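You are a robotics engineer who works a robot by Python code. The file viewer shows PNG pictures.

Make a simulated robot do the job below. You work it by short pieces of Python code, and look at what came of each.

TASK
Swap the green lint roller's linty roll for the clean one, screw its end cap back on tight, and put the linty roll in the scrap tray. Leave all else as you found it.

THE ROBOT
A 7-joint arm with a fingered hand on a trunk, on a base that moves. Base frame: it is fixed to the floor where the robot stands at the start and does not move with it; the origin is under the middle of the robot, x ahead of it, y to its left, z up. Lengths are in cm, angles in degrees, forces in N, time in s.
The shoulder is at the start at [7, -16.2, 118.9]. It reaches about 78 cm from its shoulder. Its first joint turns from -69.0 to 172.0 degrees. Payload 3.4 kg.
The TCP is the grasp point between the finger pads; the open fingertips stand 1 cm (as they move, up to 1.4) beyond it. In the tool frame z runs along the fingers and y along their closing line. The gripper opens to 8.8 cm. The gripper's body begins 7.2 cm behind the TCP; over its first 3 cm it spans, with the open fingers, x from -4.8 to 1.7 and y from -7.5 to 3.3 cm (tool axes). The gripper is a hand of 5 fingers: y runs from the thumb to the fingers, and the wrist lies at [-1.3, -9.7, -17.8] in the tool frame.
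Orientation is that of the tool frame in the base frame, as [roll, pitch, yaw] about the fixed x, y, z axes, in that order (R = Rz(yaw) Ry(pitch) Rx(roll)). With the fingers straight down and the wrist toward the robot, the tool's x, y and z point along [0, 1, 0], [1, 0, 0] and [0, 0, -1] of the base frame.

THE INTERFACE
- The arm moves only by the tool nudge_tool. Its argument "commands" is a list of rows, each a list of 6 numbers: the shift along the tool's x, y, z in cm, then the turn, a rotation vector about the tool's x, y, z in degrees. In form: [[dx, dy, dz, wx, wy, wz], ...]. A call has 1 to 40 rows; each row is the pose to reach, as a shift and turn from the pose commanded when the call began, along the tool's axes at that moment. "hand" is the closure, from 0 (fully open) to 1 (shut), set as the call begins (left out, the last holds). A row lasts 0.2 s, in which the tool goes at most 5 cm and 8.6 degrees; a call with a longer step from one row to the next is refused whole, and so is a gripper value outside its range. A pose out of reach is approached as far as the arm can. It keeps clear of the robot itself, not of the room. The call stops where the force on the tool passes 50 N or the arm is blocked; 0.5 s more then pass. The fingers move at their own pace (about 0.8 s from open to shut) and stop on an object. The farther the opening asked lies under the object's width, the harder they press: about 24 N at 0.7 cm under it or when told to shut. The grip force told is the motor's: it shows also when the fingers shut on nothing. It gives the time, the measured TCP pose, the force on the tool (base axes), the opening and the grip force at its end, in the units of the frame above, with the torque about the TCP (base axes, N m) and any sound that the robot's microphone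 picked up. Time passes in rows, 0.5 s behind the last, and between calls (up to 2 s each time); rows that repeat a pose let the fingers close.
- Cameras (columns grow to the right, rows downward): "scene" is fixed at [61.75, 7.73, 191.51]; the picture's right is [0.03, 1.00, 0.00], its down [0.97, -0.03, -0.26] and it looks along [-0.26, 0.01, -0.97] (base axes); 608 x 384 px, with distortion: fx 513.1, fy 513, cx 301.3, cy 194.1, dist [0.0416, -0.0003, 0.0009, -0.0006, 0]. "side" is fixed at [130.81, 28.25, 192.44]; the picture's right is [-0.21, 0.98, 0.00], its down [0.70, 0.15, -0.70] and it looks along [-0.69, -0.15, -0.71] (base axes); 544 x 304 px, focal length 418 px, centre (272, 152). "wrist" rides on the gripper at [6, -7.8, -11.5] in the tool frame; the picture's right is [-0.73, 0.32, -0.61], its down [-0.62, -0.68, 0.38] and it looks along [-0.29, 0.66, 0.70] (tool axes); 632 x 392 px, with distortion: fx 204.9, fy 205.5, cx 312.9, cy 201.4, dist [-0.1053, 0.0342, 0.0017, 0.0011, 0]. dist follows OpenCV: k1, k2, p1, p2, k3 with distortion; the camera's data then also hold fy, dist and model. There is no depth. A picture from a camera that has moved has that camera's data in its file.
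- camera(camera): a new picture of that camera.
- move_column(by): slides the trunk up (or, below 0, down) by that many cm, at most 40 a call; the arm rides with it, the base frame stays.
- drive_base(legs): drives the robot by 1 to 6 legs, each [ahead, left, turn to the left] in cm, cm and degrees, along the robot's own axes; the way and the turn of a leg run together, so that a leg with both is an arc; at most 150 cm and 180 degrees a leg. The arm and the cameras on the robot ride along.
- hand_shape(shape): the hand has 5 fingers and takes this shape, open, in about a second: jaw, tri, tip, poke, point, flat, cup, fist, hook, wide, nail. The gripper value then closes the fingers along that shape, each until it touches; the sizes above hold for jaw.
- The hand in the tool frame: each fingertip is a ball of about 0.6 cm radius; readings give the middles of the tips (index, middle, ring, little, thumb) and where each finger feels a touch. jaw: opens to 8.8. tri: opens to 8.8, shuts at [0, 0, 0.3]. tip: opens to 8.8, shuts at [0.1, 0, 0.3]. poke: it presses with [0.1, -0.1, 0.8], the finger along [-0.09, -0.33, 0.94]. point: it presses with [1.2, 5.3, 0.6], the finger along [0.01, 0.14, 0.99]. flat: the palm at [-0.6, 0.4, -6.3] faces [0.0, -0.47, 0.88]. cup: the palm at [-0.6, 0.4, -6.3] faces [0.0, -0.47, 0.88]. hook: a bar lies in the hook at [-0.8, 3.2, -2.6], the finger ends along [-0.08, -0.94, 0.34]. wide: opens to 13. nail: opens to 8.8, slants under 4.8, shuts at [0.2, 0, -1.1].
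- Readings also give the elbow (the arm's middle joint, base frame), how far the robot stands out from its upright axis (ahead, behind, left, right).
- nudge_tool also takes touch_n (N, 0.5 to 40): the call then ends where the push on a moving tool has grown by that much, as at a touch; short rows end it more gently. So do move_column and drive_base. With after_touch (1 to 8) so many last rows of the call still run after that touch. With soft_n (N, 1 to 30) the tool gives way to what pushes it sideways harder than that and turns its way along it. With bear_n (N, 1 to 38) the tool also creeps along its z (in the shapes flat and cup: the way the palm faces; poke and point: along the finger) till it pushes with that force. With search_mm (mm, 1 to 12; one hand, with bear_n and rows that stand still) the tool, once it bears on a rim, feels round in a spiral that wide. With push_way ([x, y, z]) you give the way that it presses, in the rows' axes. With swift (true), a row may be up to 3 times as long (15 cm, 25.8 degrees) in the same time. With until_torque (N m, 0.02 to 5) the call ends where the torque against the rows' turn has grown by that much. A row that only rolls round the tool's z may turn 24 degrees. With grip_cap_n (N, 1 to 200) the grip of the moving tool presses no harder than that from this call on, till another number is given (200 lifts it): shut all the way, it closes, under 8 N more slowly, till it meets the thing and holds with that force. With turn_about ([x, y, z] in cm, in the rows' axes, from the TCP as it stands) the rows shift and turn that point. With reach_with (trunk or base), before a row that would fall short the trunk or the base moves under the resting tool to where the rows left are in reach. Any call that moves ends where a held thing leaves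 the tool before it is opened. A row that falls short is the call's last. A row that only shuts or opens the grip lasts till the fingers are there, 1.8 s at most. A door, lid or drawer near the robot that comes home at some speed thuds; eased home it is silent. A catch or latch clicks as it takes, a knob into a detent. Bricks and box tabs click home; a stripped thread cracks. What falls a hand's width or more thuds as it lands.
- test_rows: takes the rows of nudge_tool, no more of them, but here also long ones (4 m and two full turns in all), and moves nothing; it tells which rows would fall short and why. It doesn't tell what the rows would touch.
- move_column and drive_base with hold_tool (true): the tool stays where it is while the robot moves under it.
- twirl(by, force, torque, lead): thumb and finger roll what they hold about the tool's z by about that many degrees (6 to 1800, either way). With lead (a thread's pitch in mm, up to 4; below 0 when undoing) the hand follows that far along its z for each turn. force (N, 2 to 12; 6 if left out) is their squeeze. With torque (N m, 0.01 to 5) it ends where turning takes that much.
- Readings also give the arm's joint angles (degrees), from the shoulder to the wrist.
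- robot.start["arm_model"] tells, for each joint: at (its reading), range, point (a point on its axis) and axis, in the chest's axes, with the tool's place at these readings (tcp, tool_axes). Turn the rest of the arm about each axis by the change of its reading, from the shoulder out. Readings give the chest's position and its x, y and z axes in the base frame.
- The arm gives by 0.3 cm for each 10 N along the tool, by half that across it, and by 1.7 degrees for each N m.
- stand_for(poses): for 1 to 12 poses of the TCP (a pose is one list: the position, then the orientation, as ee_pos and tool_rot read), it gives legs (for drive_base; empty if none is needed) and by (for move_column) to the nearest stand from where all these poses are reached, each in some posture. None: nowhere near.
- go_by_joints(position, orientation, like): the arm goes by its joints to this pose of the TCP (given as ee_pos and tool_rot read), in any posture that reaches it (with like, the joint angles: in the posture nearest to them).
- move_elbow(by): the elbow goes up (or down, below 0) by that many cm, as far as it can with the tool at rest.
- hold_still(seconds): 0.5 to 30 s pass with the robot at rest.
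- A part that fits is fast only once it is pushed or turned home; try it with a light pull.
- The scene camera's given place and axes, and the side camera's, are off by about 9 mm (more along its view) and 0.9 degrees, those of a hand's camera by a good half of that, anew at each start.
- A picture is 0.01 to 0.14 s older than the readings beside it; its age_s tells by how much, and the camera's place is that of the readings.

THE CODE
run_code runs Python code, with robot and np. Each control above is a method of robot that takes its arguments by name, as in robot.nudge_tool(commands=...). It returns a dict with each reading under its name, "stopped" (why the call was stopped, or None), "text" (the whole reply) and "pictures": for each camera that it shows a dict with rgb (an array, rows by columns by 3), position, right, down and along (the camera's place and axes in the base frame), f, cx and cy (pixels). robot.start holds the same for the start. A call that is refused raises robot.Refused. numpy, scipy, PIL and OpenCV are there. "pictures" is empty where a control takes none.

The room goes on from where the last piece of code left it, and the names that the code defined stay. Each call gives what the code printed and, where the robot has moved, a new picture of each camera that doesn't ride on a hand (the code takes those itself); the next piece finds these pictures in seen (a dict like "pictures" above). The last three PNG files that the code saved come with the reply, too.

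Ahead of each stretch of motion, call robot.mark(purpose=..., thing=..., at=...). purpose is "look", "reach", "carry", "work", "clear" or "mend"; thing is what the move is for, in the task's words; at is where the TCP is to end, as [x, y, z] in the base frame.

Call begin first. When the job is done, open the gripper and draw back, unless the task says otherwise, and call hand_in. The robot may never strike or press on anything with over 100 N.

Request:
begin()

```text
The code runs in /workdir/runs/start0.
t: 0.0
ee_pos: [58.46, -21.82, 113.73]
tool_rot: [-180.0, -0.2, 90.0]
force: [-0.7, -0.6, -0.3]
moment: [-0.02, 0.0, 0.03]
opening: 8.76
finger_force: 0.1
shape: jaw
fingertips: [[0.53, 4.84, 0.26], [-0.84, 5.01, 0.33], [-2.36, 5.03, -0.04], [-3.55, 4.86, -1.58], [-0.02, -4.93, 0.13]]
joint angles: [99.2, 49.4, -78.1, 91.1, 71.8, -80.9, 41.3]
elbow: [28.97, -38.01, 123.2]
trunk travel left (down, up): [-67.5, 26.5]
robot x, y, heading: [-0.04, 0.03, 0.0]
stands out: [64.9, 26.1, 26.1, 45.0]
chest position: [-0.04, -0.21, 118.92]
chest axes: [[1.0, 0.0, -0.0009], [0.0, 1.0, 0.0018], [0.0009, -0.0018, 1.0]]
at 0 s; pictures: scene, side
```

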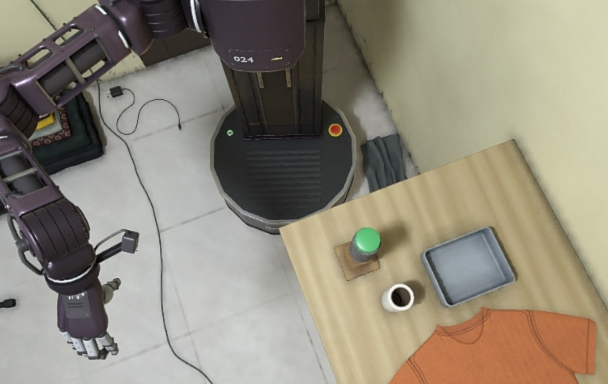

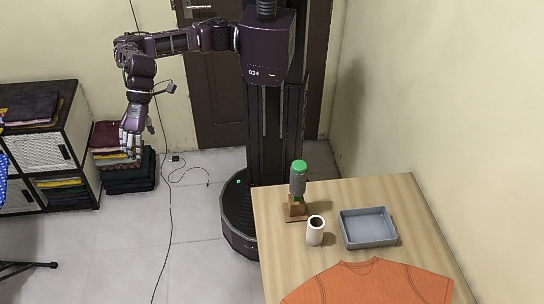

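```python
import numpy as np, cv2
from PIL import Image
print(robot.start.keys())
for k,v in robot.start.items():
    if k not in('pictures',): print(k, v)
for n,p in robot.start['pictures'].items():
    print(n,{k:v for k,v in p.items() if k!='rgb'})
def crop(p,box,s,name):
    im=Image.fromarray(p['rgb'] if isinstance(p,dict) else p).crop(box)
    im=im.resize((im.width*s,im.height*s),Image.BICUBIC); im.save(name)
crop(robot.start['pictures']['scene'],(320,205,440,325),8,'a.png')
crop(robot.start['pictures']['side'],(265,150,345,255),9,'b.png')
w=robot.camera(camera='wrist')
print(w.keys())
p=w['pictures']['wrist']; print({k:v for k,v in p.items() if k!='rgb'})
Image.fromarray(p['rgb']).save('c.png')
```

```text
dict_keys(['stopped', 'text', 't', 'ee_pos', 'tool_rot', 'force', 'moment', 'opening', 'finger_force', 'shape', 'fingertips', 'joint angles', 'elbow', 'trunk travel left (down, up)', 'robot x, y, heading', 'stands out', 'chest position', 'chest axes', 'pictures', 'arm_model'])
stopped None
text t: 0.0
ee_pos: [58.46, -21.82, 113.73]
tool_rot: [-180.0, -0.2, 90.0]
force: [-0.7, -0.6, -0.3]
moment: [-0.02, 0.0, 0.03]
opening: 8.76
finger_force: 0.1
shape: jaw
fingertips: [[0.53, 4.84, 0.26], [-0.84, 5.01, 0.33], [-2.36, 5.03, -0.04], [-3.55, 4.86, -1.58], [-0.02, -4.93, 0.13]]
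joint angles: [99.2, 49.4, -78.1, 91.1, 71.8, -80.9, 41.3]
elbow: [28.97, -38.01, 123.2]
trunk travel left (down, up): [-67.5, 26.5]
robot x, y, heading: [-0.04, 0.03, 0.0]
stands out: [64.9, 26.1, 26.1, 45.0]
chest position: [-0.04, -0.21, 118.92]
chest axes: [[1.0, 0.0, -0.0009], [0.0, 1.0, 0.0018], [0.0009, -0.0018, 1.0]]
t 0.0
ee_pos [58.46, -21.82, 113.73]
tool_rot [-180.0, -0.2, 90.0]
force [-0.7, -0.6, -0.3]
moment [-0.02, 0.0, 0.03]
opening 8.76
finger_force 0.1
shape jaw
fingertips [[0.53, 4.84, 0.26], [-0.84, 5.01, 0.33], [-2.36, 5.03, -0.04], [-3.55, 4.86, -1.58], [-0.02, -4.93, 0.13]]
joint angles [99.2, 49.4, -78.1, 91.1, 71.8, -80.9, 41.3]
elbow [28.97, -38.01, 123.2]
trunk travel left (down, up) [-67.5, 26.5]
robot x, y, heading [-0.04, 0.03, 0.0]
stands out [64.9, 26.1, 26.1, 45.0]
chest position [-0.04, -0.21, 118.92]
chest axes [[1.0, 0.0, -0.0009], [0.0, 1.0, 0.0018], [0.0009, -0.0018, 1.0]]
arm_model {'at': [99.16, 49.36, -78.13, 91.12, 71.83, -80.87, 41.3], 'range': [[-66.0, 170.0], [-23.0, 147.0], [-147.0, 147.0], [2.0, 144.0], [-164.0, 164.0], [-81.0, 81.0], [-172.0, 172.0]], 'point': [[6.89, -9.29, 0.02], [6.89, -15.95, 0.04], [12.85, -22.98, 1.01], [28.75, -37.57, 4.21], [36.36, -34.24, 7.19], [48.57, -22.66, 12.85], [51.88, -22.67, 8.46]], 'axis': [[0.0, -1.0, 0.0018], [0.16, -0.0018, -0.9871], [0.6429, -0.7587, 0.1056], [-0.3107, -0.1323, 0.9413], [0.6875, 0.6526, 0.3186], [0.5268, -0.7501, 0.3997], [0.6026, -0.002, -0.798]], 'slides': [False, False, False, False, False, False, False], 'tcp': [58.27, -21.45, -4.93], 'tool_axes': [[-0.0001, 1.0, -0.0026], [1.0, 0.0001, 0.001], [0.001, -0.0026, -1.0]]}
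scene {'position': array([ 61.75,   7.73, 191.51]), 'right': array([0.027 , 0.9996, 0.    ]), 'down': array([ 0.9658, -0.0261, -0.2578]), 'along': array([-0.2578,  0.007 , -0.9662]), 'f': 513.1, 'cx': 301.3, 'cy': 194.1, 'fy': 513.0, 'dist': array([ 0.0416, -0.0003,  0.0009, -0.0006,  0.    ]), 'model': 'radial', 'age_s': 0.076}
wrist {'position': array([ 50.56, -16.04, 125.19]), 'right': array([ 0.3237, -0.7252,  0.6077]), 'down': array([-0.6811, -0.6244, -0.3823]), 'along': array([ 0.6566, -0.2901, -0.6962]), 'f': 204.9, 'cx': 312.9, 'cy': 201.4, 'fy': 205.5, 'dist': array([-0.1053,  0.0342,  0.0017,  0.0011,  0.    ]), 'model': 'radial', 'age_s': 0.1}
side {'position': array([130.81,  28.25, 192.44]), 'right': array([-0.2115,  0.9774,  0.    ]), 'down': array([ 0.6952,  0.1505, -0.7029]), 'along': array([-0.687 , -0.1487, -0.7113]), 'f': 417.6, 'cx': 272.0, 'cy': 152.0, 'age_s': 0.08}
dict_keys(['stopped', 'text', 'taken', 'pictures'])
{'position': array([ 50.56, -16.04, 125.19]), 'right': array([ 0.3237, -0.7252,  0.6077]), 'down': array([-0.6811, -0.6244, -0.3823]), 'along': array([ 0.6566, -0.2901, -0.6962]), 'f': 204.9, 'cx': 312.9, 'cy': 201.4, 'fy': 205.5, 'dist': array([-0.1053,  0.0342,  0.0017,  0.0011,  0.    ]), 'model': 'radial', 'age_s': 0.1}
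at 0 s; pictures: a.png, b.png, c.png
```

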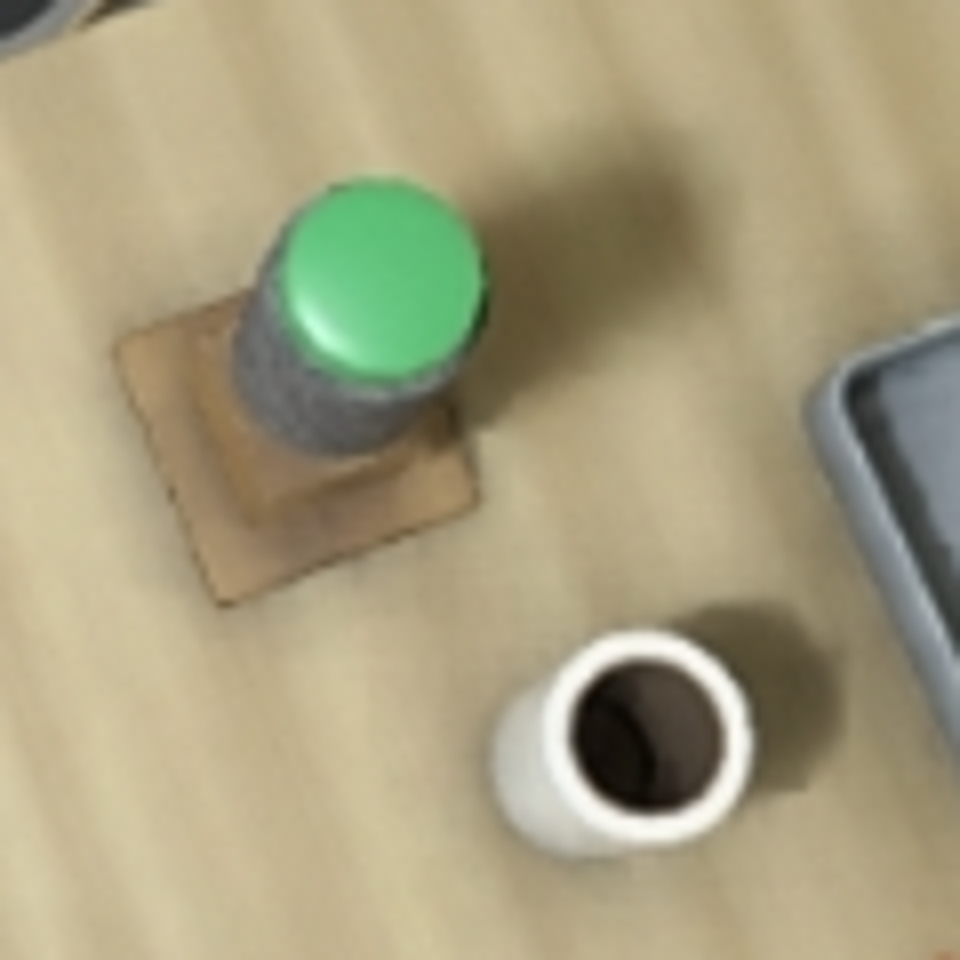

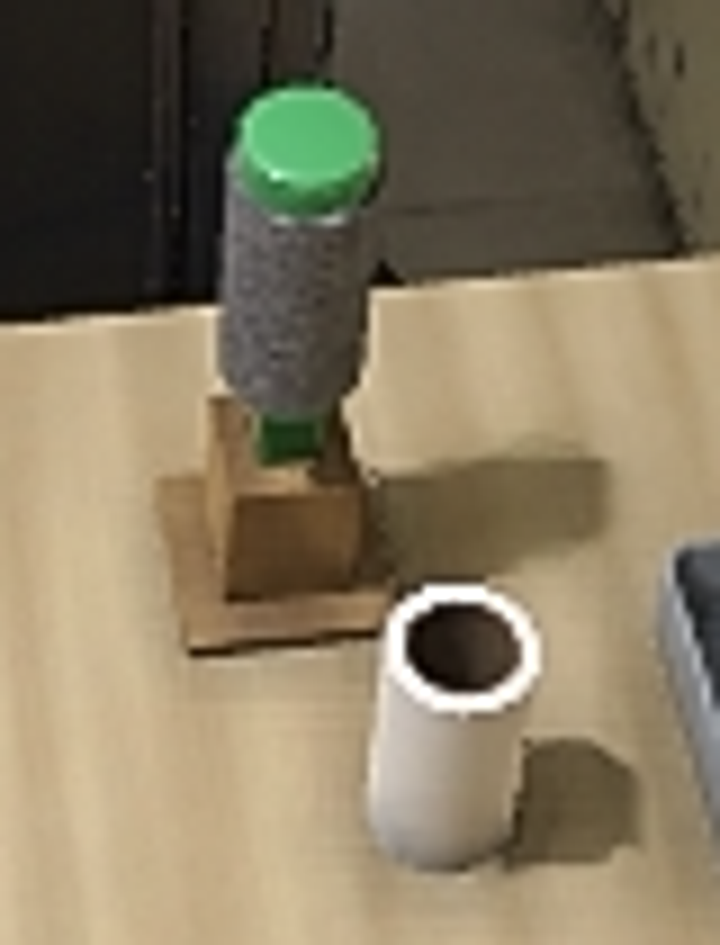

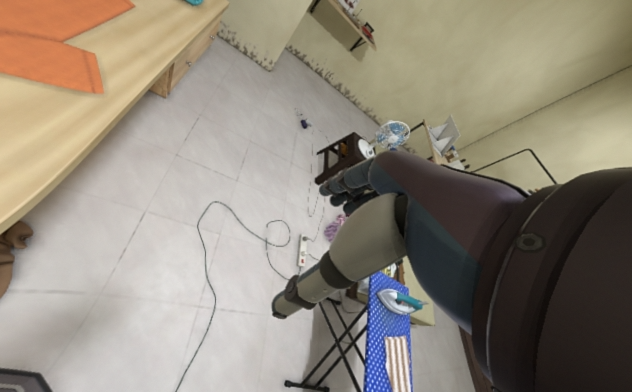

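```python
from scipy.spatial.transform import Rotation as Rot
def Kd(p):
    K=np.array([[p['f'],0,p['cx']],[0,p.get('fy',p['f']),p['cy']],[0,0,1.]]); d=np.array(p.get('dist',np.zeros(5)),float); return K,d
def ray(p,uv):
    K,d=Kd(p); n=cv2.undistortPointsIter(np.array([[uv]],float),K,d,None,None,(cv2.TERM_CRITERIA_COUNT|cv2.TERM_CRITERIA_EPS,100,1e-9))[0,0]
    v=n[0]*np.array(p['right'])+n[1]*np.array(p['down'])+np.array(p['along']); return np.array(p['position'],float),v/np.linalg.norm(v)
def proj(p,X):
    X=np.atleast_2d(X)-np.array(p['position']); C=np.stack([X@p['right'],X@p['down'],X@p['along']],1)
    K,d=Kd(p); return cv2.projectPoints(C,np.zeros(3),np.zeros(3),K,d)[0][:,0]
def tri(*obs):
    A=np.zeros((3,3));b=np.zeros(3);rs=[]
    for p,uv in obs:
        o,v=ray(p,uv);M=np.eye(3)-np.outer(v,v);A+=M;b+=M@o;rs.append((o,M))
    X=np.linalg.solve(A,b); return X.round(2),[round(float(np.linalg.norm(M@(X-o))),2) for o,M in rs]
def onz(p,uv,z):
    o,v=ray(p,uv); return (o+v*(z-o[2])/v[2]).round(2)
S=robot.start['pictures']['scene']; D=robot.start['pictures']['side']
a=lambda x,y:(320+x/8-.5,205+y/8-.5); b=lambda x,y:(265+x/9-.5,150+y/9-.5)
print('cap',tri((S,a(383,275)),(D,b(308,135))))
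print('clean top',tri((S,a(648,737)),(D,b(462,648))))
print('base FL',tri((S,a(222,605)),(D,b(190,648))))
print('base BL',tri((S,a(113,345)),(D,b(157,482))))
print('block FL',tri((S,a(255,510)),(D,b(232,495))))
print('table corner L',tri((S,(279.5,229)),(D,(250.5,187))))
print('table corner R',tri((S,(514,139)),(D,(412,172))))
crop(S,(400,210,540,320),7,'a.png')
crop(D,(325,190,415,265),10,'b.png')
crop(S,(40,220,160,380),6,'c.png')
```

```text
cap (array([ 46.67,  18.96, 102.21]), [0.84, 0.84])
clean top (array([55.95, 26.49, 88.56]), [0.95, 0.95])
base FL (array([51.75, 16.83, 79.83]), [1.14, 1.14])
base BL (array([44.66, 14.2 , 79.9 ]), [1.14, 1.14])
block FL (array([49.9 , 17.48, 86.6 ]), [0.81, 0.81])
table corner L (array([40.29,  2.29, 80.15]), [1.29, 1.29])
table corner R (array([20.34, 57.23, 79.46]), [0.78, 0.78])
at 0 s; pictures: a.png, b.png, c.png
```

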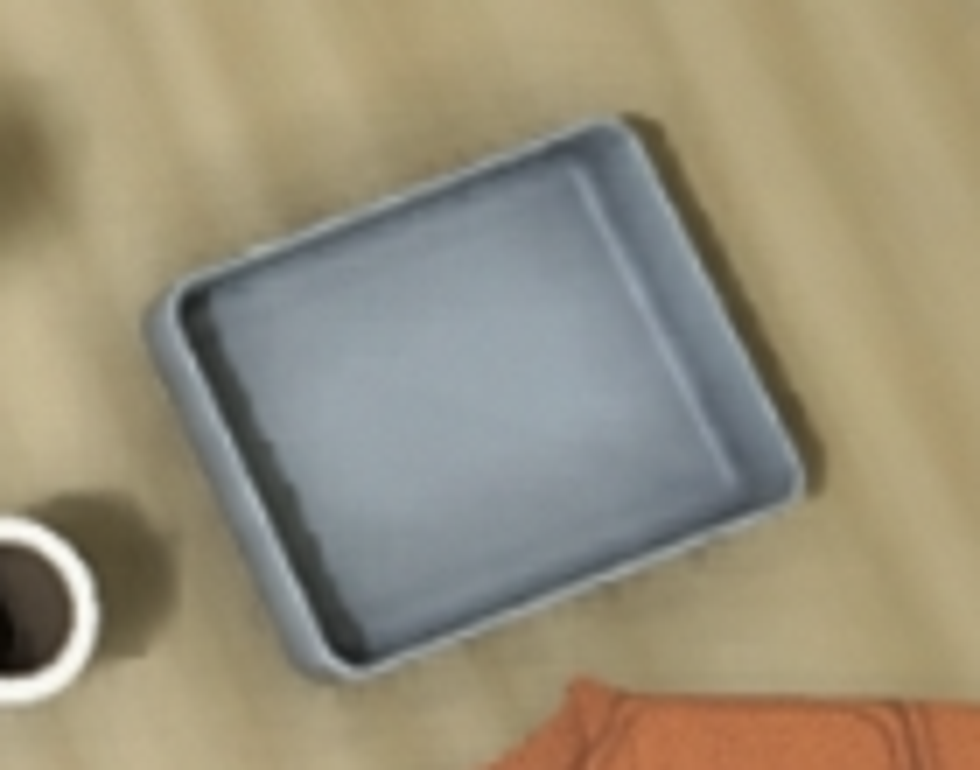

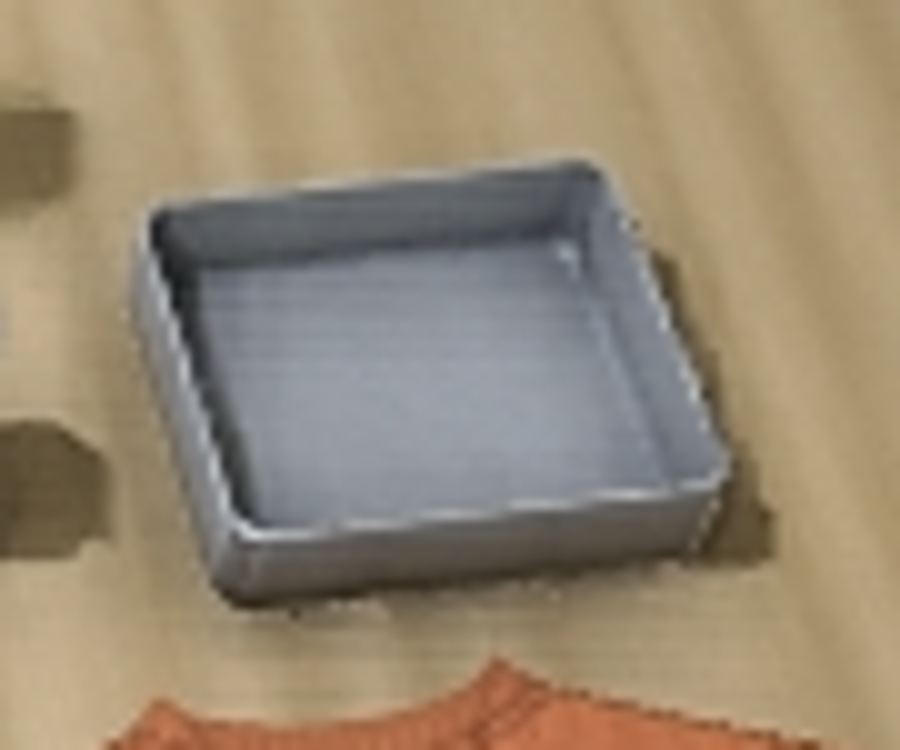

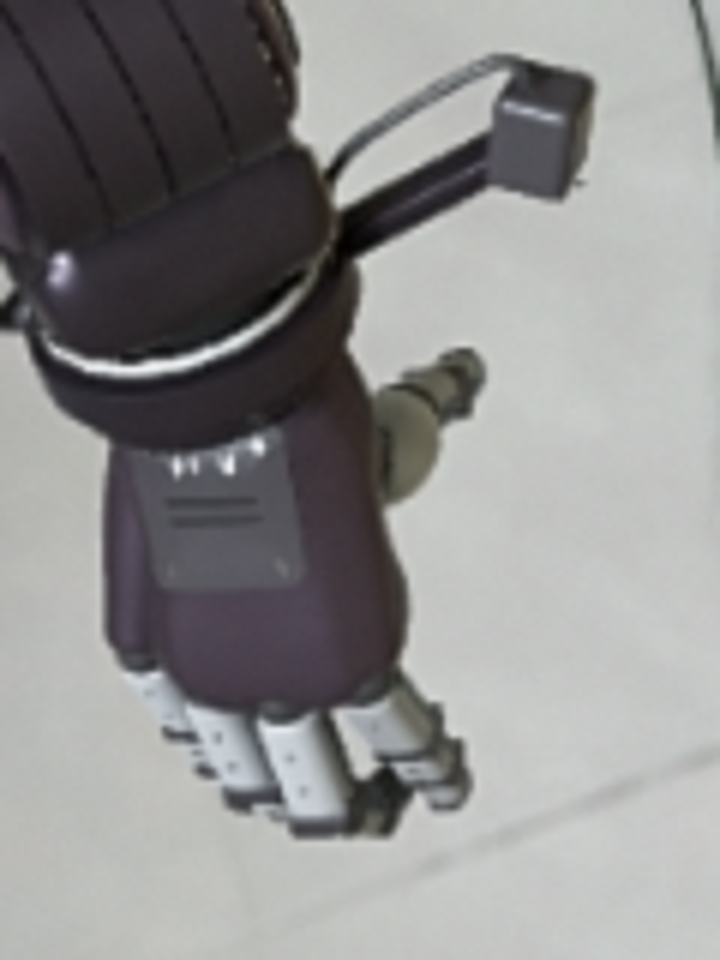

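```python
from scipy.optimize import least_squares
AM=robot.start['arm_model']
q0=np.array(AM['at']);PT=np.array(AM['point']);AX=np.array(AM['axis']);AX/=np.linalg.norm(AX,axis=1)[:,None];RG=np.array(AM['range'])
T0=np.array(AM['tcp']);R0=np.array(AM['tool_axes']).T
def fk(q,pts=False):
    R=np.eye(3);t=np.zeros(3);P=[]
    for i in range(7):
        P.append(R@PT[i]+t)
        Ri=Rot.from_rotvec(AX[i]*np.radians(q[i]-q0[i])).as_matrix()
        t=R@(PT[i]-Ri@PT[i])+t;R=R@Ri
    return (R@T0+t,R@R0,P) if pts else (R@T0+t,R@R0)
def RPY(r): return Rot.from_euler('xyz',r,degrees=True).as_matrix()
def ik(p,R,qi,ch,w=0.003):
    def f(q):
        t,Rr=fk(q); return np.r_[t+ch-p,Rot.from_matrix(Rr@R.T).as_rotvec()*30,w*(q-qi)]
    s=least_squares(f,np.clip(qi,RG[:,0]+.1,RG[:,1]-.1),bounds=(RG[:,0],RG[:,1]))
    return s.x,np.linalg.norm(s.fun[:6])
for dz in (0,12,24):
    ch=np.array([0,-.2,118.9+dz]);print('trunk',dz)
    for seq in (range(130,370,30),range(100,-110,-30)):
        q=q0.copy()
        for yaw in seq:
            q,e=ik(np.array([46.7,19,101.5]),RPY([180,0,yaw]),q,ch); print(yaw,q.round(0),round(e,2),(fk(q,1)[2][3]+ch).round(0))
a2=lambda x,y:(400+x/7-.5,210+y/7-.5); b2=lambda x,y:(325+x/10-.5,190+y/10-.5)
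for s,d in [((172,290),(148,210)),((620,117),(592,160)),((805,492),(725,480)),((345,678),(238,535))]: print(tri((S,a2(*s)),(D,b2(*d))))
```

```text
trunk 0
130 [ 87.   2. -86.  93.  57. -72.  55.] 0.0 [ 38. -14. 117.]
160 [ 83.   4. -80.  86.  75. -63.  12.] 0.0 [ 38. -16. 116.]
190 [ 79.  -1. -71.  70.  93. -72. -33.] 0.0 [ 37. -13. 114.]
220 [ 90. -11. -90.  44. 126. -81. -78.] 0.01 [ 37.  -7. 119.]
250 [ 105.  -17. -126.   46.  164.  -81. -114.] 4.15 [ 35.  -5. 125.]
280 [ 112.  -21. -133.   56.  164.  -81. -139.] 8.32 [ 34.  -3. 128.]
310 [ 118.  -23. -136.   64.  157.  -81. -164.] 10.37 [ 32.  -2. 130.]
340 [ 119.  -23. -127.   73.  133.  -81. -172.] 11.18 [ 32.  -2. 131.]
100 [ 97.  -6. -97.  90.  60. -81.  91.] 0.0 [ 37. -10. 123.]
70 [ 112.  -20. -113.   78.   83.  -81.  117.] 0.0 [ 33.  -3. 128.]
40 [ 118.  -23. -122.   74.  104.  -81.  136.] 4.0 [ 32.  -2. 131.]
10 [ 121.  -23. -128.   72.  122.  -81.  155.] 8.0 [ 31.  -2. 132.]
-20 [ 121.  -23. -134.   68.  142.  -81.  172.] 10.32 [ 32.  -2. 131.]
-50 [ 119.  -23. -147.   61.  164.  -81.  172.] 13.33 [ 32.  -3. 131.]
-80 [ 108.  -16. -147.   52.  164.  -81.  172.] 22.9 [ 35.  -6. 126.]
trunk 12
130 [ 72.   1. -92.  88.  42. -64.  55.] 0.0 [ 36. -14. 121.]
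160 [ 72.   4. -88.  81.  66. -51.  10.] 0.0 [ 36. -15. 121.]
190 [ 68.  -1. -78.  65.  89. -62. -42.] 0.0 [ 36. -13. 120.]
220 [ 72. -15. -77.  34. 103. -81. -86.] 0.01 [ 35.  -5. 123.]
250 [  88.  -23. -133.   31.  161.  -81. -121.] 3.4 [ 34.  -2. 128.]
280 [  94.  -23. -135.   44.  155.  -81. -142.] 7.1 [ 35.  -2. 131.]
310 [  98.  -23. -134.   54.  141.  -81. -161.] 9.29 [ 35.  -2. 133.]
340 [  99.  -23. -129.   65.  120.  -81. -172.] 9.93 [ 34.  -2. 134.]
100 [ 75.  -6. -97.  85.  39. -81.  89.] 0.0 [ 36. -10. 123.]
70 [  91.  -21. -117.   72.   66.  -81.  122.] 0.0 [ 35.  -3. 130.]
40 [  97.  -23. -124.   69.   85.  -81.  142.] 4.31 [ 34.  -2. 133.]
10 [  99.  -23. -128.   66.  105.  -81.  161.] 7.82 [ 34.  -2. 134.]
-20 [ 100.  -23. -134.   57.  127.  -81.  172.] 9.9 [ 34.  -2. 134.]
-50 [  99.  -23. -147.   47.  156.  -81.  172.] 13.04 [ 35.  -3. 133.]
-80 [  88.  -18. -147.   34.  164.  -81.  172.] 20.39 [ 36.  -5. 128.]
trunk 24
130 [ 58.  -2. -96.  72.  31. -51.  53.] 0.0 [ 33. -12. 127.]
160 [ 60.  -1. -94.  64.  64. -38.  -0.] 0.01 [ 34. -13. 127.]
190 [ 57.  -9. -78.  42.  89. -55. -62.] 0.01 [ 32.  -9. 127.]
220 [  62.  -23.  -82.   12.  104.  -73. -105.] 2.14 [ 31.  -2. 131.]
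250 [  67.  -23. -104.   18.  120.  -81. -124.] 5.56 [ 32.  -2. 131.]
280 [  74.  -23. -126.   30.  132.  -81. -144.] 8.36 [ 33.  -2. 134.]
310 [  77.  -23. -129.   40.  121.  -81. -162.] 10.06 [ 33.  -2. 135.]
340 [  79.  -23. -128.   53.  102.  -81. -172.] 10.53 [ 34.  -2. 136.]
100 [ 58.  -9. -99.  69.  23. -70.  85.] 0.0 [ 32.  -9. 127.]
70 [  62.  -21. -107.   53.   35.  -81.  111.] 0.0 [ 31.  -2. 129.]
40 [  71.  -23. -120.   52.   62.  -81.  138.] 4.67 [ 32.  -2. 133.]
10 [  76.  -23. -126.   51.   84.  -81.  160.] 8.33 [ 33.  -2. 135.]
-20 [  77.  -23. -130.   43.  106.  -81.  172.] 10.41 [ 33.  -2. 135.]
-50 [  77.  -23. -146.   29.  143.  -81.  172.] 13.27 [ 33.  -3. 134.]
-80 [  64.  -23. -147.    7.  156.  -81.  172.] 18.28 [ 31.  -3. 128.]
(array([46.35, 33.16, 83.42]), [0.96, 0.96])
(array([41.48, 47.05, 83.78]), [0.96, 0.96])
(array([52.71, 51.36, 83.26]), [0.85, 0.85])
(array([57.84, 37.11, 83.31]), [1.02, 1.02])
at 0 s; pictures: none, as the robot has not moved
```

```python
def ikb(p,R,qi,head,dz,xy=(0,0)):
    H=Rot.from_euler('z',head,degrees=True).as_matrix()
    return ik(H.T@(np.array(p,float)-np.array([xy[0],xy[1],0])),H.T@R,qi,np.array([0,-.2,118.9+dz]))
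def yrange(p,head,dz,y0=140,xy=(0,0)):
    out=[]
    for sg in(-1,1):
        q=np.array([72,4,-88,81,66,-51,30.]);last=None
        for k in range(0,22):
            y=y0+sg*10*k
            q,e=ikb(p,RPY([180,0,y]),q,head,dz,xy)
            if e>.1:break
            last=y
        out.append(last)
    return out
for head in(0,20,35,50):
    for dz in(-8,0,8,16,24):
        print(head,dz,'cap',yrange([46.7,19,101.5],head,dz),'high',yrange([46.7,19,113],head,dz),'tray',yrange([49.3,41,87.5],head,dz),'clean',yrange([56,26.5,87],head,dz),'park',yrange([53,10,80],head,dz,120))
```

```text
0 -8 cap [70, 220] high [70, 200] tray [None, None] clean [120, 140] park [40, 210]
0 0 cap [70, 220] high [70, 210] tray [None, None] clean [None, None] park [40, 190]
0 8 cap [70, 220] high [70, 220] tray [None, None] clean [None, None] park [60, 170]
0 16 cap [70, 220] high [70, 220] tray [None, None] clean [None, None] park [100, 120]
0 24 cap [70, 200] high [70, 220] tray [None, None] clean [None, None] park [None, None]
20 -8 cap [40, 230] high [60, 210] tray [130, 160] clean [60, 190] park [10, 240]
20 0 cap [30, 240] high [40, 230] tray [None, None] clean [60, 180] park [10, 230]
20 8 cap [20, 250] high [30, 240] tray [None, None] clean [80, 170] park [20, 210]
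20 16 cap [20, 250] high [30, 250] tray [None, None] clean [None, None] park [50, 170]
20 24 cap [30, 240] high [20, 250] tray [None, None] clean [None, None] park [None, None]
35 -8 cap [40, 240] high [60, 220] tray [80, 200] clean [50, 220] park [0, 260]
35 0 cap [30, 260] high [50, 240] tray [90, 190] clean [40, 210] park [-10, 260]
35 8 cap [20, 270] high [40, 250] tray [110, 170] clean [50, 190] park [-10, 230]
35 16 cap [10, 280] high [20, 270] tray [None, None] clean [80, 170] park [20, 190]
35 24 cap [0, 270] high [10, 280] tray [None, None] clean [None, None] park [80, 140]
50 -8 cap [70, 250] high [90, 220] tray [60, 220] clean [40, 230] park [20, 280]
50 0 cap [60, 270] high [80, 240] tray [60, 210] clean [30, 230] park [20, 320]
50 8 cap [30, 290] high [70, 260] tray [80, 200] clean [30, 220] park [-20, 270]
50 16 cap [40, 340] high [40, 280] tray [100, 170] clean [50, 190] park [0, 210]
50 24 cap [40, 340] high [30, 300] tray [None, None] clean [90, 150] park [50, 160]
at 0 s; pictures: none, as the robot has not moved
```

```python
crop(S,(200,60,430,250),4,'a.png')
for uv in [(362,143),(362,165),(370,190)]: 
    X=onz(S,uv,1); print(X,np.hypot(*X[:2]))
for uv in [(357,165),(210,165),(283,222)]:
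    for z in(20,25,30): print(uv,onz(S,uv,z))
crop(D,(100,20,200,180),6,'b.png')
def pose(r): return np.array(r['ee_pos']),RPY(r['tool_rot'])
def tips(r):
    p,R=pose(r); return p+np.array(r['fingertips'])@R.T
tp=tips(robot.start)
print((proj(S,tp)+.5-[40,220])*6); print((proj(D,tp)+.5-[100,20])*6); print(proj(p,tp))
```

```text
[-9.3  33.61  1.  ] 34.87294223319851
[-0.19 33.09  1.  ] 33.09054547752273
[10.   35.59  1.  ] 36.96820390551859
(357, 165) [ 5.94 28.81 20.  ]
(357, 165) [ 7.57 28.2  25.  ]
(357, 165) [ 9.19 27.58 30.  ]
(210, 165) [  4.56 -22.75  20.  ]
(210, 165) [  6.22 -21.86  25.  ]
(210, 165) [  7.89 -20.97  30.  ]
(283, 222) [25.66  2.47 20.  ]
(283, 222) [26.71  2.62 25.  ]
(283, 222) [27.77  2.78 30.  ]
[[365.11099558 778.99628962]
 [307.75201124 788.56901019]
 [236.78862656 792.58144293]
 [157.81146105 789.63685006]
 [373.10655583 367.39389467]]
[[256.73156286 820.48836029]
 [226.42388238 819.65000585]
 [192.11646573 808.92397418]
 [159.97804968 777.41920718]
 [334.30023219 669.37800921]]
[[322.08679121 190.93285163]
 [332.84377738 199.728659  ]
 [347.06844067 208.44066633]
 [368.25583758 211.87221016]
 [280.98086338 304.59460579]]
at 0 s; pictures: a.png, b.png
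```

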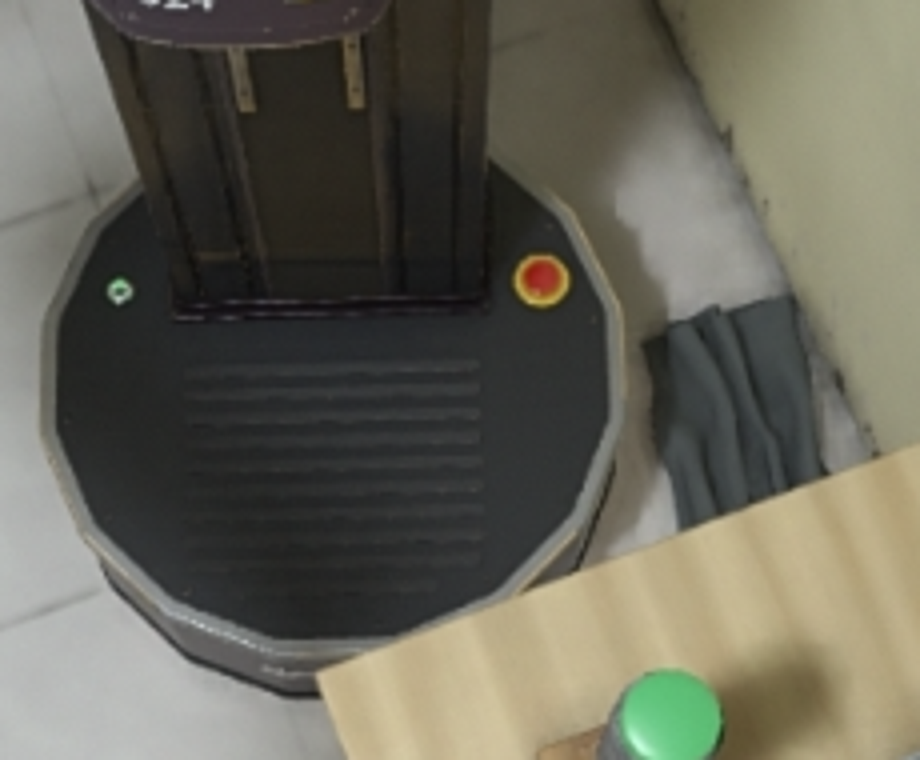

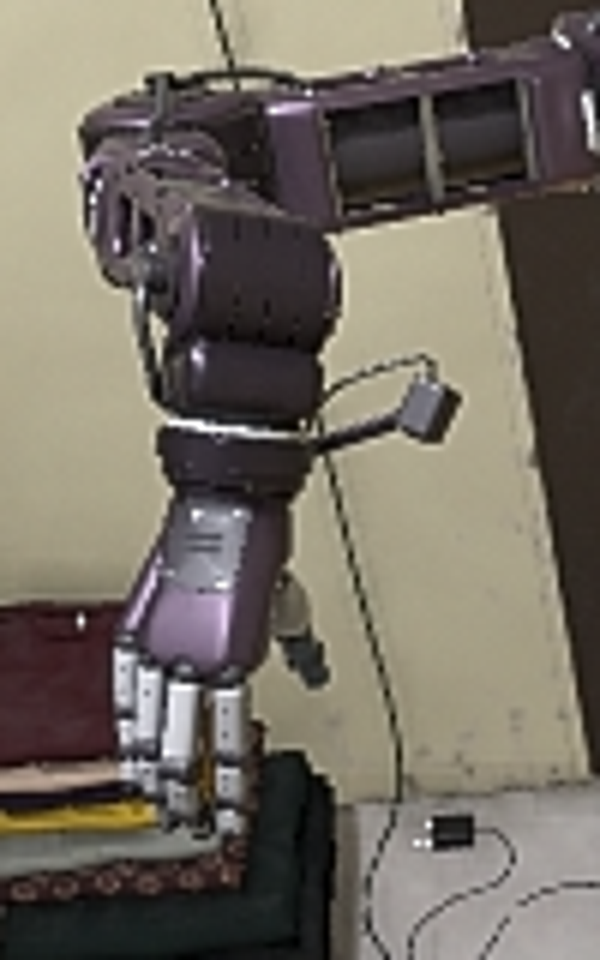

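```python
LOG=[]
def snap(r,name=None):
    w=robot.camera(camera='wrist')['pictures']['wrist']
    s=robot.camera(camera='scene')['pictures']['scene']; d=robot.camera(camera='side')['pictures']['side']
    LOG.append(dict(r=r,w=w,s=s,d=d)); 
    if name: crop(w,(0,0,632,392),2,name)
    return LOG[-1]
def show(r,keys=('t','stopped','ee_pos','tool_rot','force','moment','opening','finger_force','fingertips','joint angles')):
    print(r['text'])
LOG.append(dict(r=robot.start,w=p,s=S,d=D))
robot.mark(purpose='reach',thing="lint roller's end cap",at=[46.7,18,101.5])
r=robot.drive_base(legs=[[0,0,40]]); show(r)
L=snap(r,'a.png')
```

```text
t: 2.4
ee_pos: [58.62, 21.3, 113.81]
tool_rot: [-179.9, -0.1, 130.5]
force: [-0.4, 0.7, 0.4]
moment: [0.01, 0.0, -0.01]
opening: 8.76
finger_force: 0.1
shape: jaw
fingertips: [[0.53, 4.84, 0.26], [-0.84, 5.01, 0.33], [-2.36, 5.03, -0.04], [-3.55, 4.86, -1.58], [-0.02, -4.93, 0.13]]
joint angles: [99.2, 49.4, -78.1, 91.0, 71.9, -80.9, 41.2]
elbow: [46.5, -9.93, 123.06]
trunk travel left (down, up): [-67.5, 26.5]
robot x, y, heading: [-0.04, -0.21, 40.3]
stands out: [64.9, 26.1, 26.1, 45.0]
chest position: [0.2, -0.13, 118.96]
chest axes: [[0.76, 0.6499, -0.0008], [-0.6499, 0.76, 0.002], [0.0019, -0.001, 1.0]]
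at 2 s; pictures: scene, side, a.png
```

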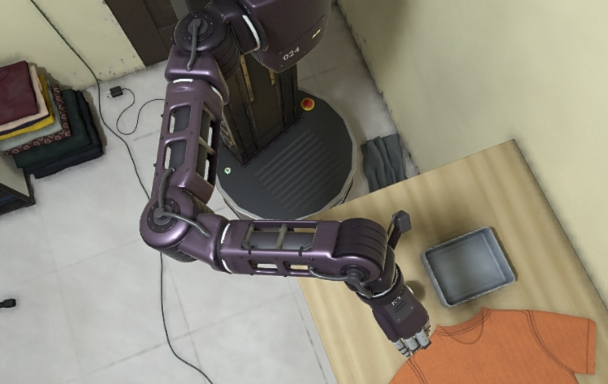

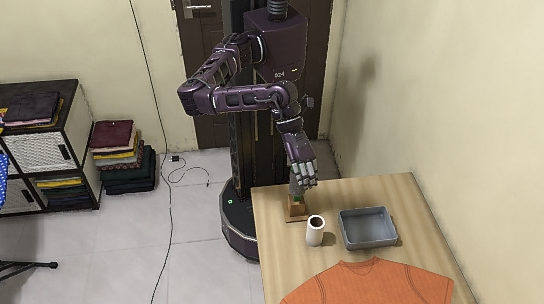

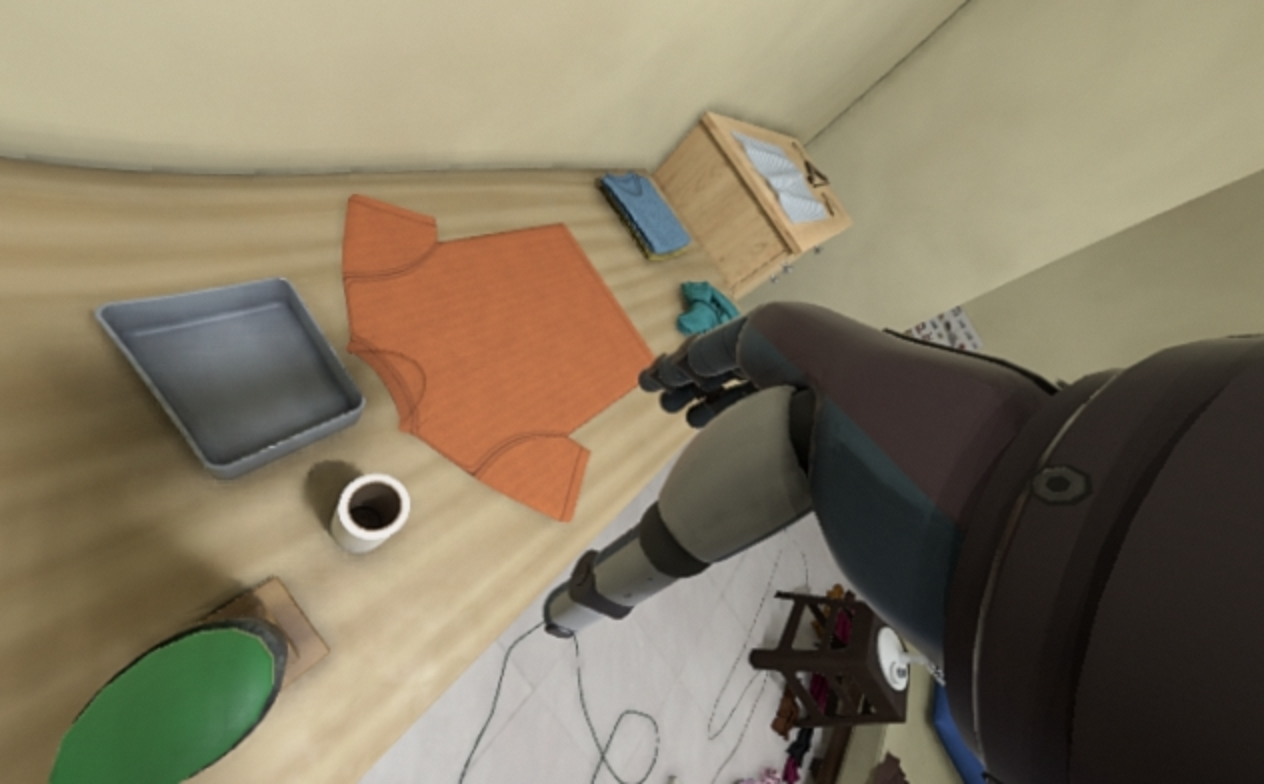

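```python
W=L['w']
crop(W,(0,220,240,392),5,'a.png')
crop(W,(260,160,380,330),6,'b.png')
print((proj(W,tips(r))+.5-[260,160])*6)
crop(L['d'],(265,85,345,205),8,'c.png')
print((proj(L['d'],tips(r))+.5-[265,85])*8, (proj(L['d'],W['position'])+.5-[265,85])*8)
def green(p):
    im=p['rgb'].astype(int); m=((im[...,1]-im[...,0]>25)&(im[...,1]-im[...,2]>15)).astype(np.uint8); return m
m=green(W); cs,_=cv2.findContours(m,cv2.RETR_EXTERNAL,cv2.CHAIN_APPROX_NONE); c=max(cs,key=len)[:,0]; c=c[c[:,1]<389]
def circ(P):
    A=np.c_[2*P[:,:2],np.ones(len(P))]; s=np.linalg.lstsq(A,(P[:,:2]**2).sum(1),rcond=None)[0]; rr=np.sqrt(s[2]+s[0]**2+s[1]**2)
    return s[:2].round(2),round(rr,2),np.std(np.linalg.norm(P[:,:2]-s[:2],axis=1)).round(3)
for z in(100,102,104): print(z,circ(np.array([onz(W,u,z) for u in c.astype(float)])))
print(tri((W,(187,251.5)),(S,a(648,737))),tri((W,(187,251.5)),(D,b(462,648))))
```

```text
[[391.00920546 198.01175798]
 [455.12952733 250.11918706]
 [540.19264794 301.76636201]
 [667.27493959 321.98019624]
 [154.11555349 879.59878551]]
[[421.18312294 767.49618307]
 [386.59707155 788.62055699]
 [345.81452223 799.21138164]
 [312.46232123 776.89575587]
 [246.4329268  571.68795021]] [[377.15778984 190.96435652]]
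100 (array([45.17, 19.04]), np.float64(2.37), np.float64(0.023))
102 (array([45.45, 19.17]), np.float64(2.18), np.float64(0.022))
104 (array([45.73, 19.3 ]), np.float64(1.99), np.float64(0.02))
(array([55.39, 27.76, 84.8 ]), [0.36, 0.36]) (array([55.1 , 26.29, 87.09]), [0.74, 0.74])
at 2 s; pictures: a.png, b.png, c.png
```

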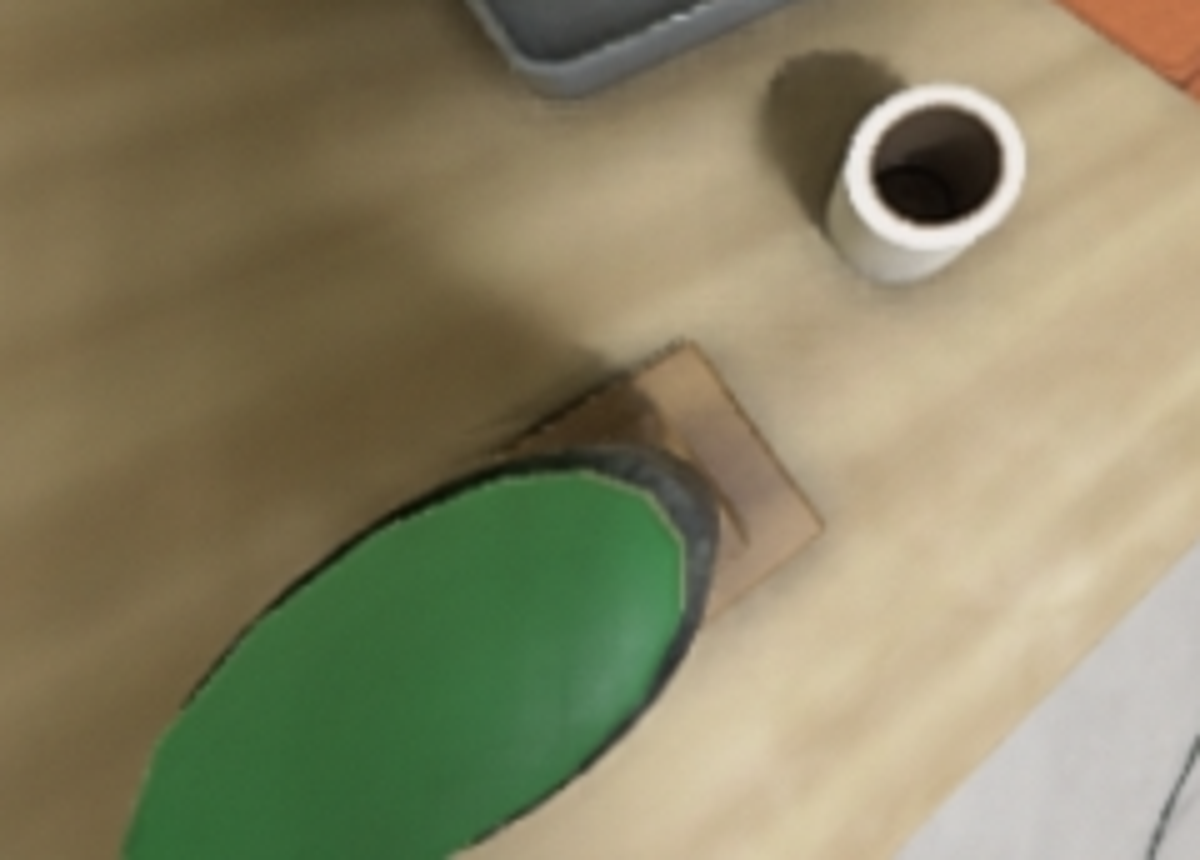

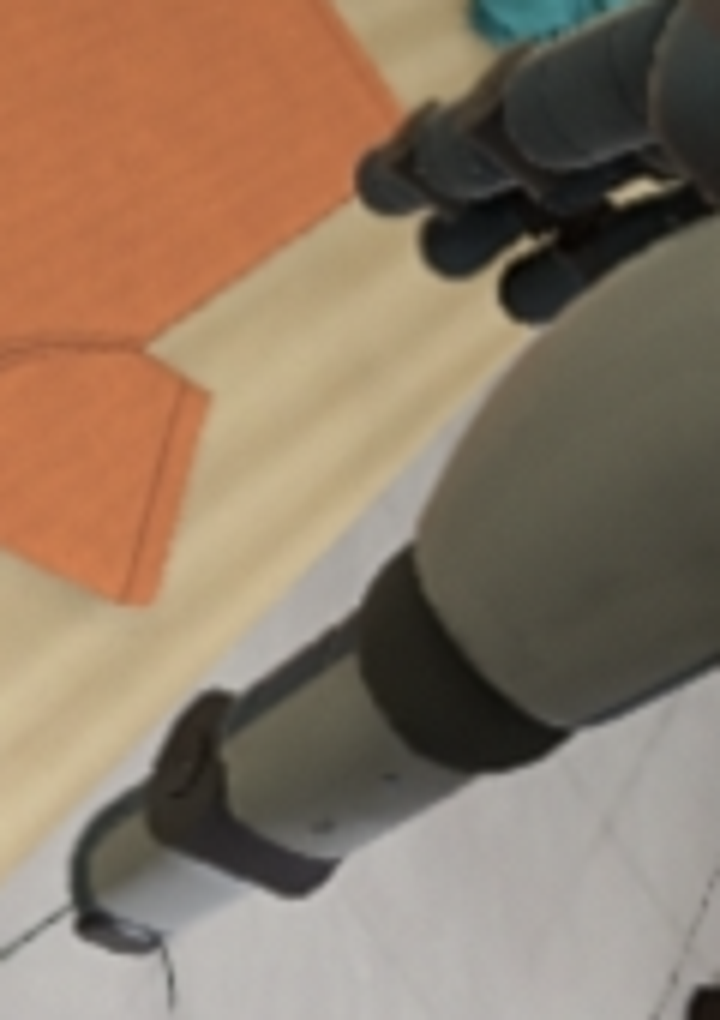

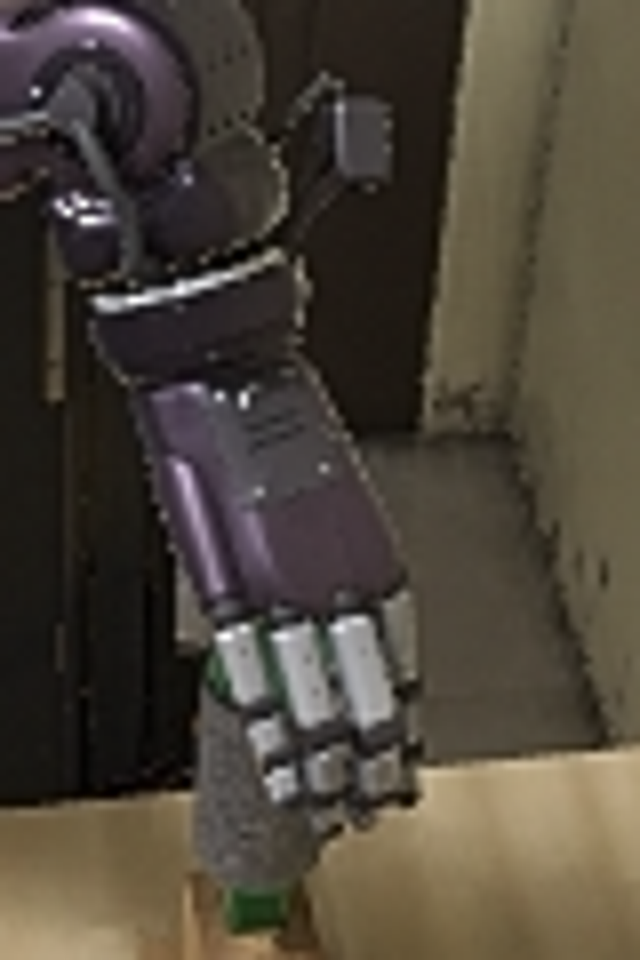

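```python
from scipy.spatial.transform import Slerp
def down(y): return RPY([180,0,y])
def rows_from(p0,R0_,poses):
    return [list(np.r_[R0_.T@(P-p0),Rot.from_matrix(R0_.T@R).as_rotvec(degrees=True)].round(3)) for P,R in poses]
def path(p0,Ra,way,v=3.5,w=8,ease=True):
    """way: list of (pos,R); smooth rows through them"""
    P=[np.array(p0,float)]+[np.array(x[0],float) for x in way]; Rs=Rot.from_matrix(np.array([Ra]+[x[1] for x in way]))
    c=[0]
    for i in range(1,len(P)): c.append(c[-1]+max(np.linalg.norm(P[i]-P[i-1])/v,np.degrees((Rs[i]*Rs[i-1].inv()).magnitude())/w,1e-3))
    c=np.array(c);tot=c[-1]
    n=int(np.ceil(tot+(1.5 if ease else 0)))
    sp=np.ones(n)
    if ease and n>=4: sp[0]=.5;sp[-1]=.35;sp[-2]=.7
    s=np.minimum(np.cumsum(sp)/sp.sum()*tot,tot)
    sl=Slerp(c,Rs);P=np.array(P)
    return [(np.array([np.interp(x,c,P[:,k]) for k in range(3)]),sl(x).as_matrix()) for x in s]
CMD=list(pose(r))
def go(way,v=3.5,w=8,test=False,ease=True,extra=0,**kw):
    global r
    ps=path(CMD[0],CMD[1],way,v,w,ease); ps+= [ps[-1]]*extra
    rows=rows_from(CMD[0],CMD[1],ps)
    if test: print(robot.test_rows(commands=rows)['text']); return
    r=robot.nudge_tool(commands=rows,**kw); show(r)
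    if r['stopped']: CMD[:]=pose(r)
    else: CMD[:]=ps[-1]
    return r
go([([45.6,18.9,109],down(50))],test=True)
```

```text
every row is in reach
fingertips at the last pose, as now bent (base frame): [[49.6, 16.2, 108.9], [48.8, 15.1, 108.7], [47.9, 14.0, 109.0], [46.9, 13.1, 110.6], [41.7, 22.2, 108.9]]
at 2 s; pictures: scene, side
```

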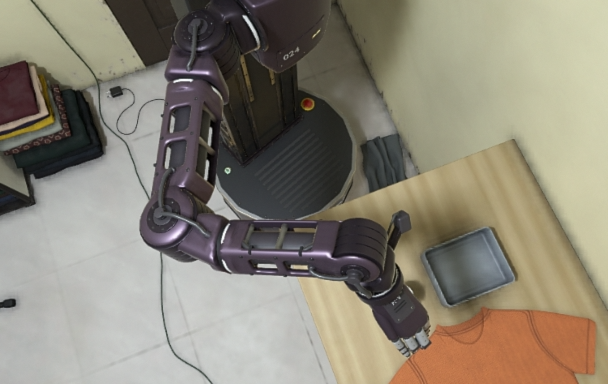

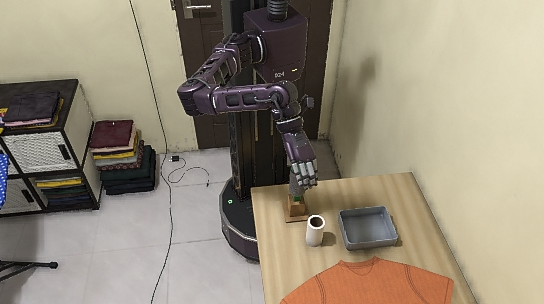

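```python
r=robot.hand_shape(shape='tri'); show(r)
go([([45.6,18.9,108],down(50))])
L=snap(r,'a.png')
crop(L['d'],(265,115,345,235),8,'c.png')
```

```text
t: 3.3
ee_pos: [58.61, 21.32, 113.8]
tool_rot: [-179.9, -0.1, 130.5]
force: [0.4, 0.3, 0.3]
moment: [-0.02, 0.07, 0.01]
opening: 8.62
finger_force: 0.1
shape: tri
fingertips: [[0.68, 4.96, 0.17], [-0.67, 5.03, 0.24], [-2.16, -0.63, -4.33], [-3.17, -0.77, -4.75], [-0.02, -4.93, 0.13]]
joint angles: [99.2, 49.3, -78.1, 91.0, 71.9, -80.9, 41.2]
elbow: [46.5, -9.93, 123.06]
trunk travel left (down, up): [-67.5, 26.5]
robot x, y, heading: [-0.04, -0.21, 40.3]
stands out: [64.9, 26.1, 26.1, 45.0]
chest position: [0.2, -0.11, 118.96]
chest axes: [[0.7603, 0.6496, -0.0009], [-0.6496, 0.7603, 0.0018], [0.0019, -0.0008, 1.0]]
t: 7.0
ee_pos: [45.5, 18.96, 108.0]
tool_rot: [179.9, -0.2, 50.1]
force: [-0.2, 0.1, 0.2]
moment: [-0.01, 0.02, 0.02]
opening: 8.62
finger_force: 0.1
shape: tri
fingertips: [[0.68, 4.96, 0.17], [-0.67, 5.03, 0.24], [-2.1, -0.64, -4.72], [-3.1, -0.7, -5.11], [-0.02, -4.93, 0.13]]
joint angles: [138.6, 13.3, -143.6, 106.1, 110.5, -80.0, 143.7]
elbow: [36.05, 2.32, 140.07]
joints allow a turn about the tool's z of: [10.0, -200.0]
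trunk travel left (down, up): [-67.5, 26.5]
robot x, y, heading: [-0.04, -0.21, 40.3]
stands out: [53.0, 26.1, 26.1, 28.3]
chest position: [0.09, 0.06, 118.91]
chest axes: [[0.7603, 0.6496, -0.0008], [-0.6496, 0.7603, 0.001], [0.0013, -0.0002, 1.0]]
at 7 s; pictures: scene, side, a.png, c.png
```

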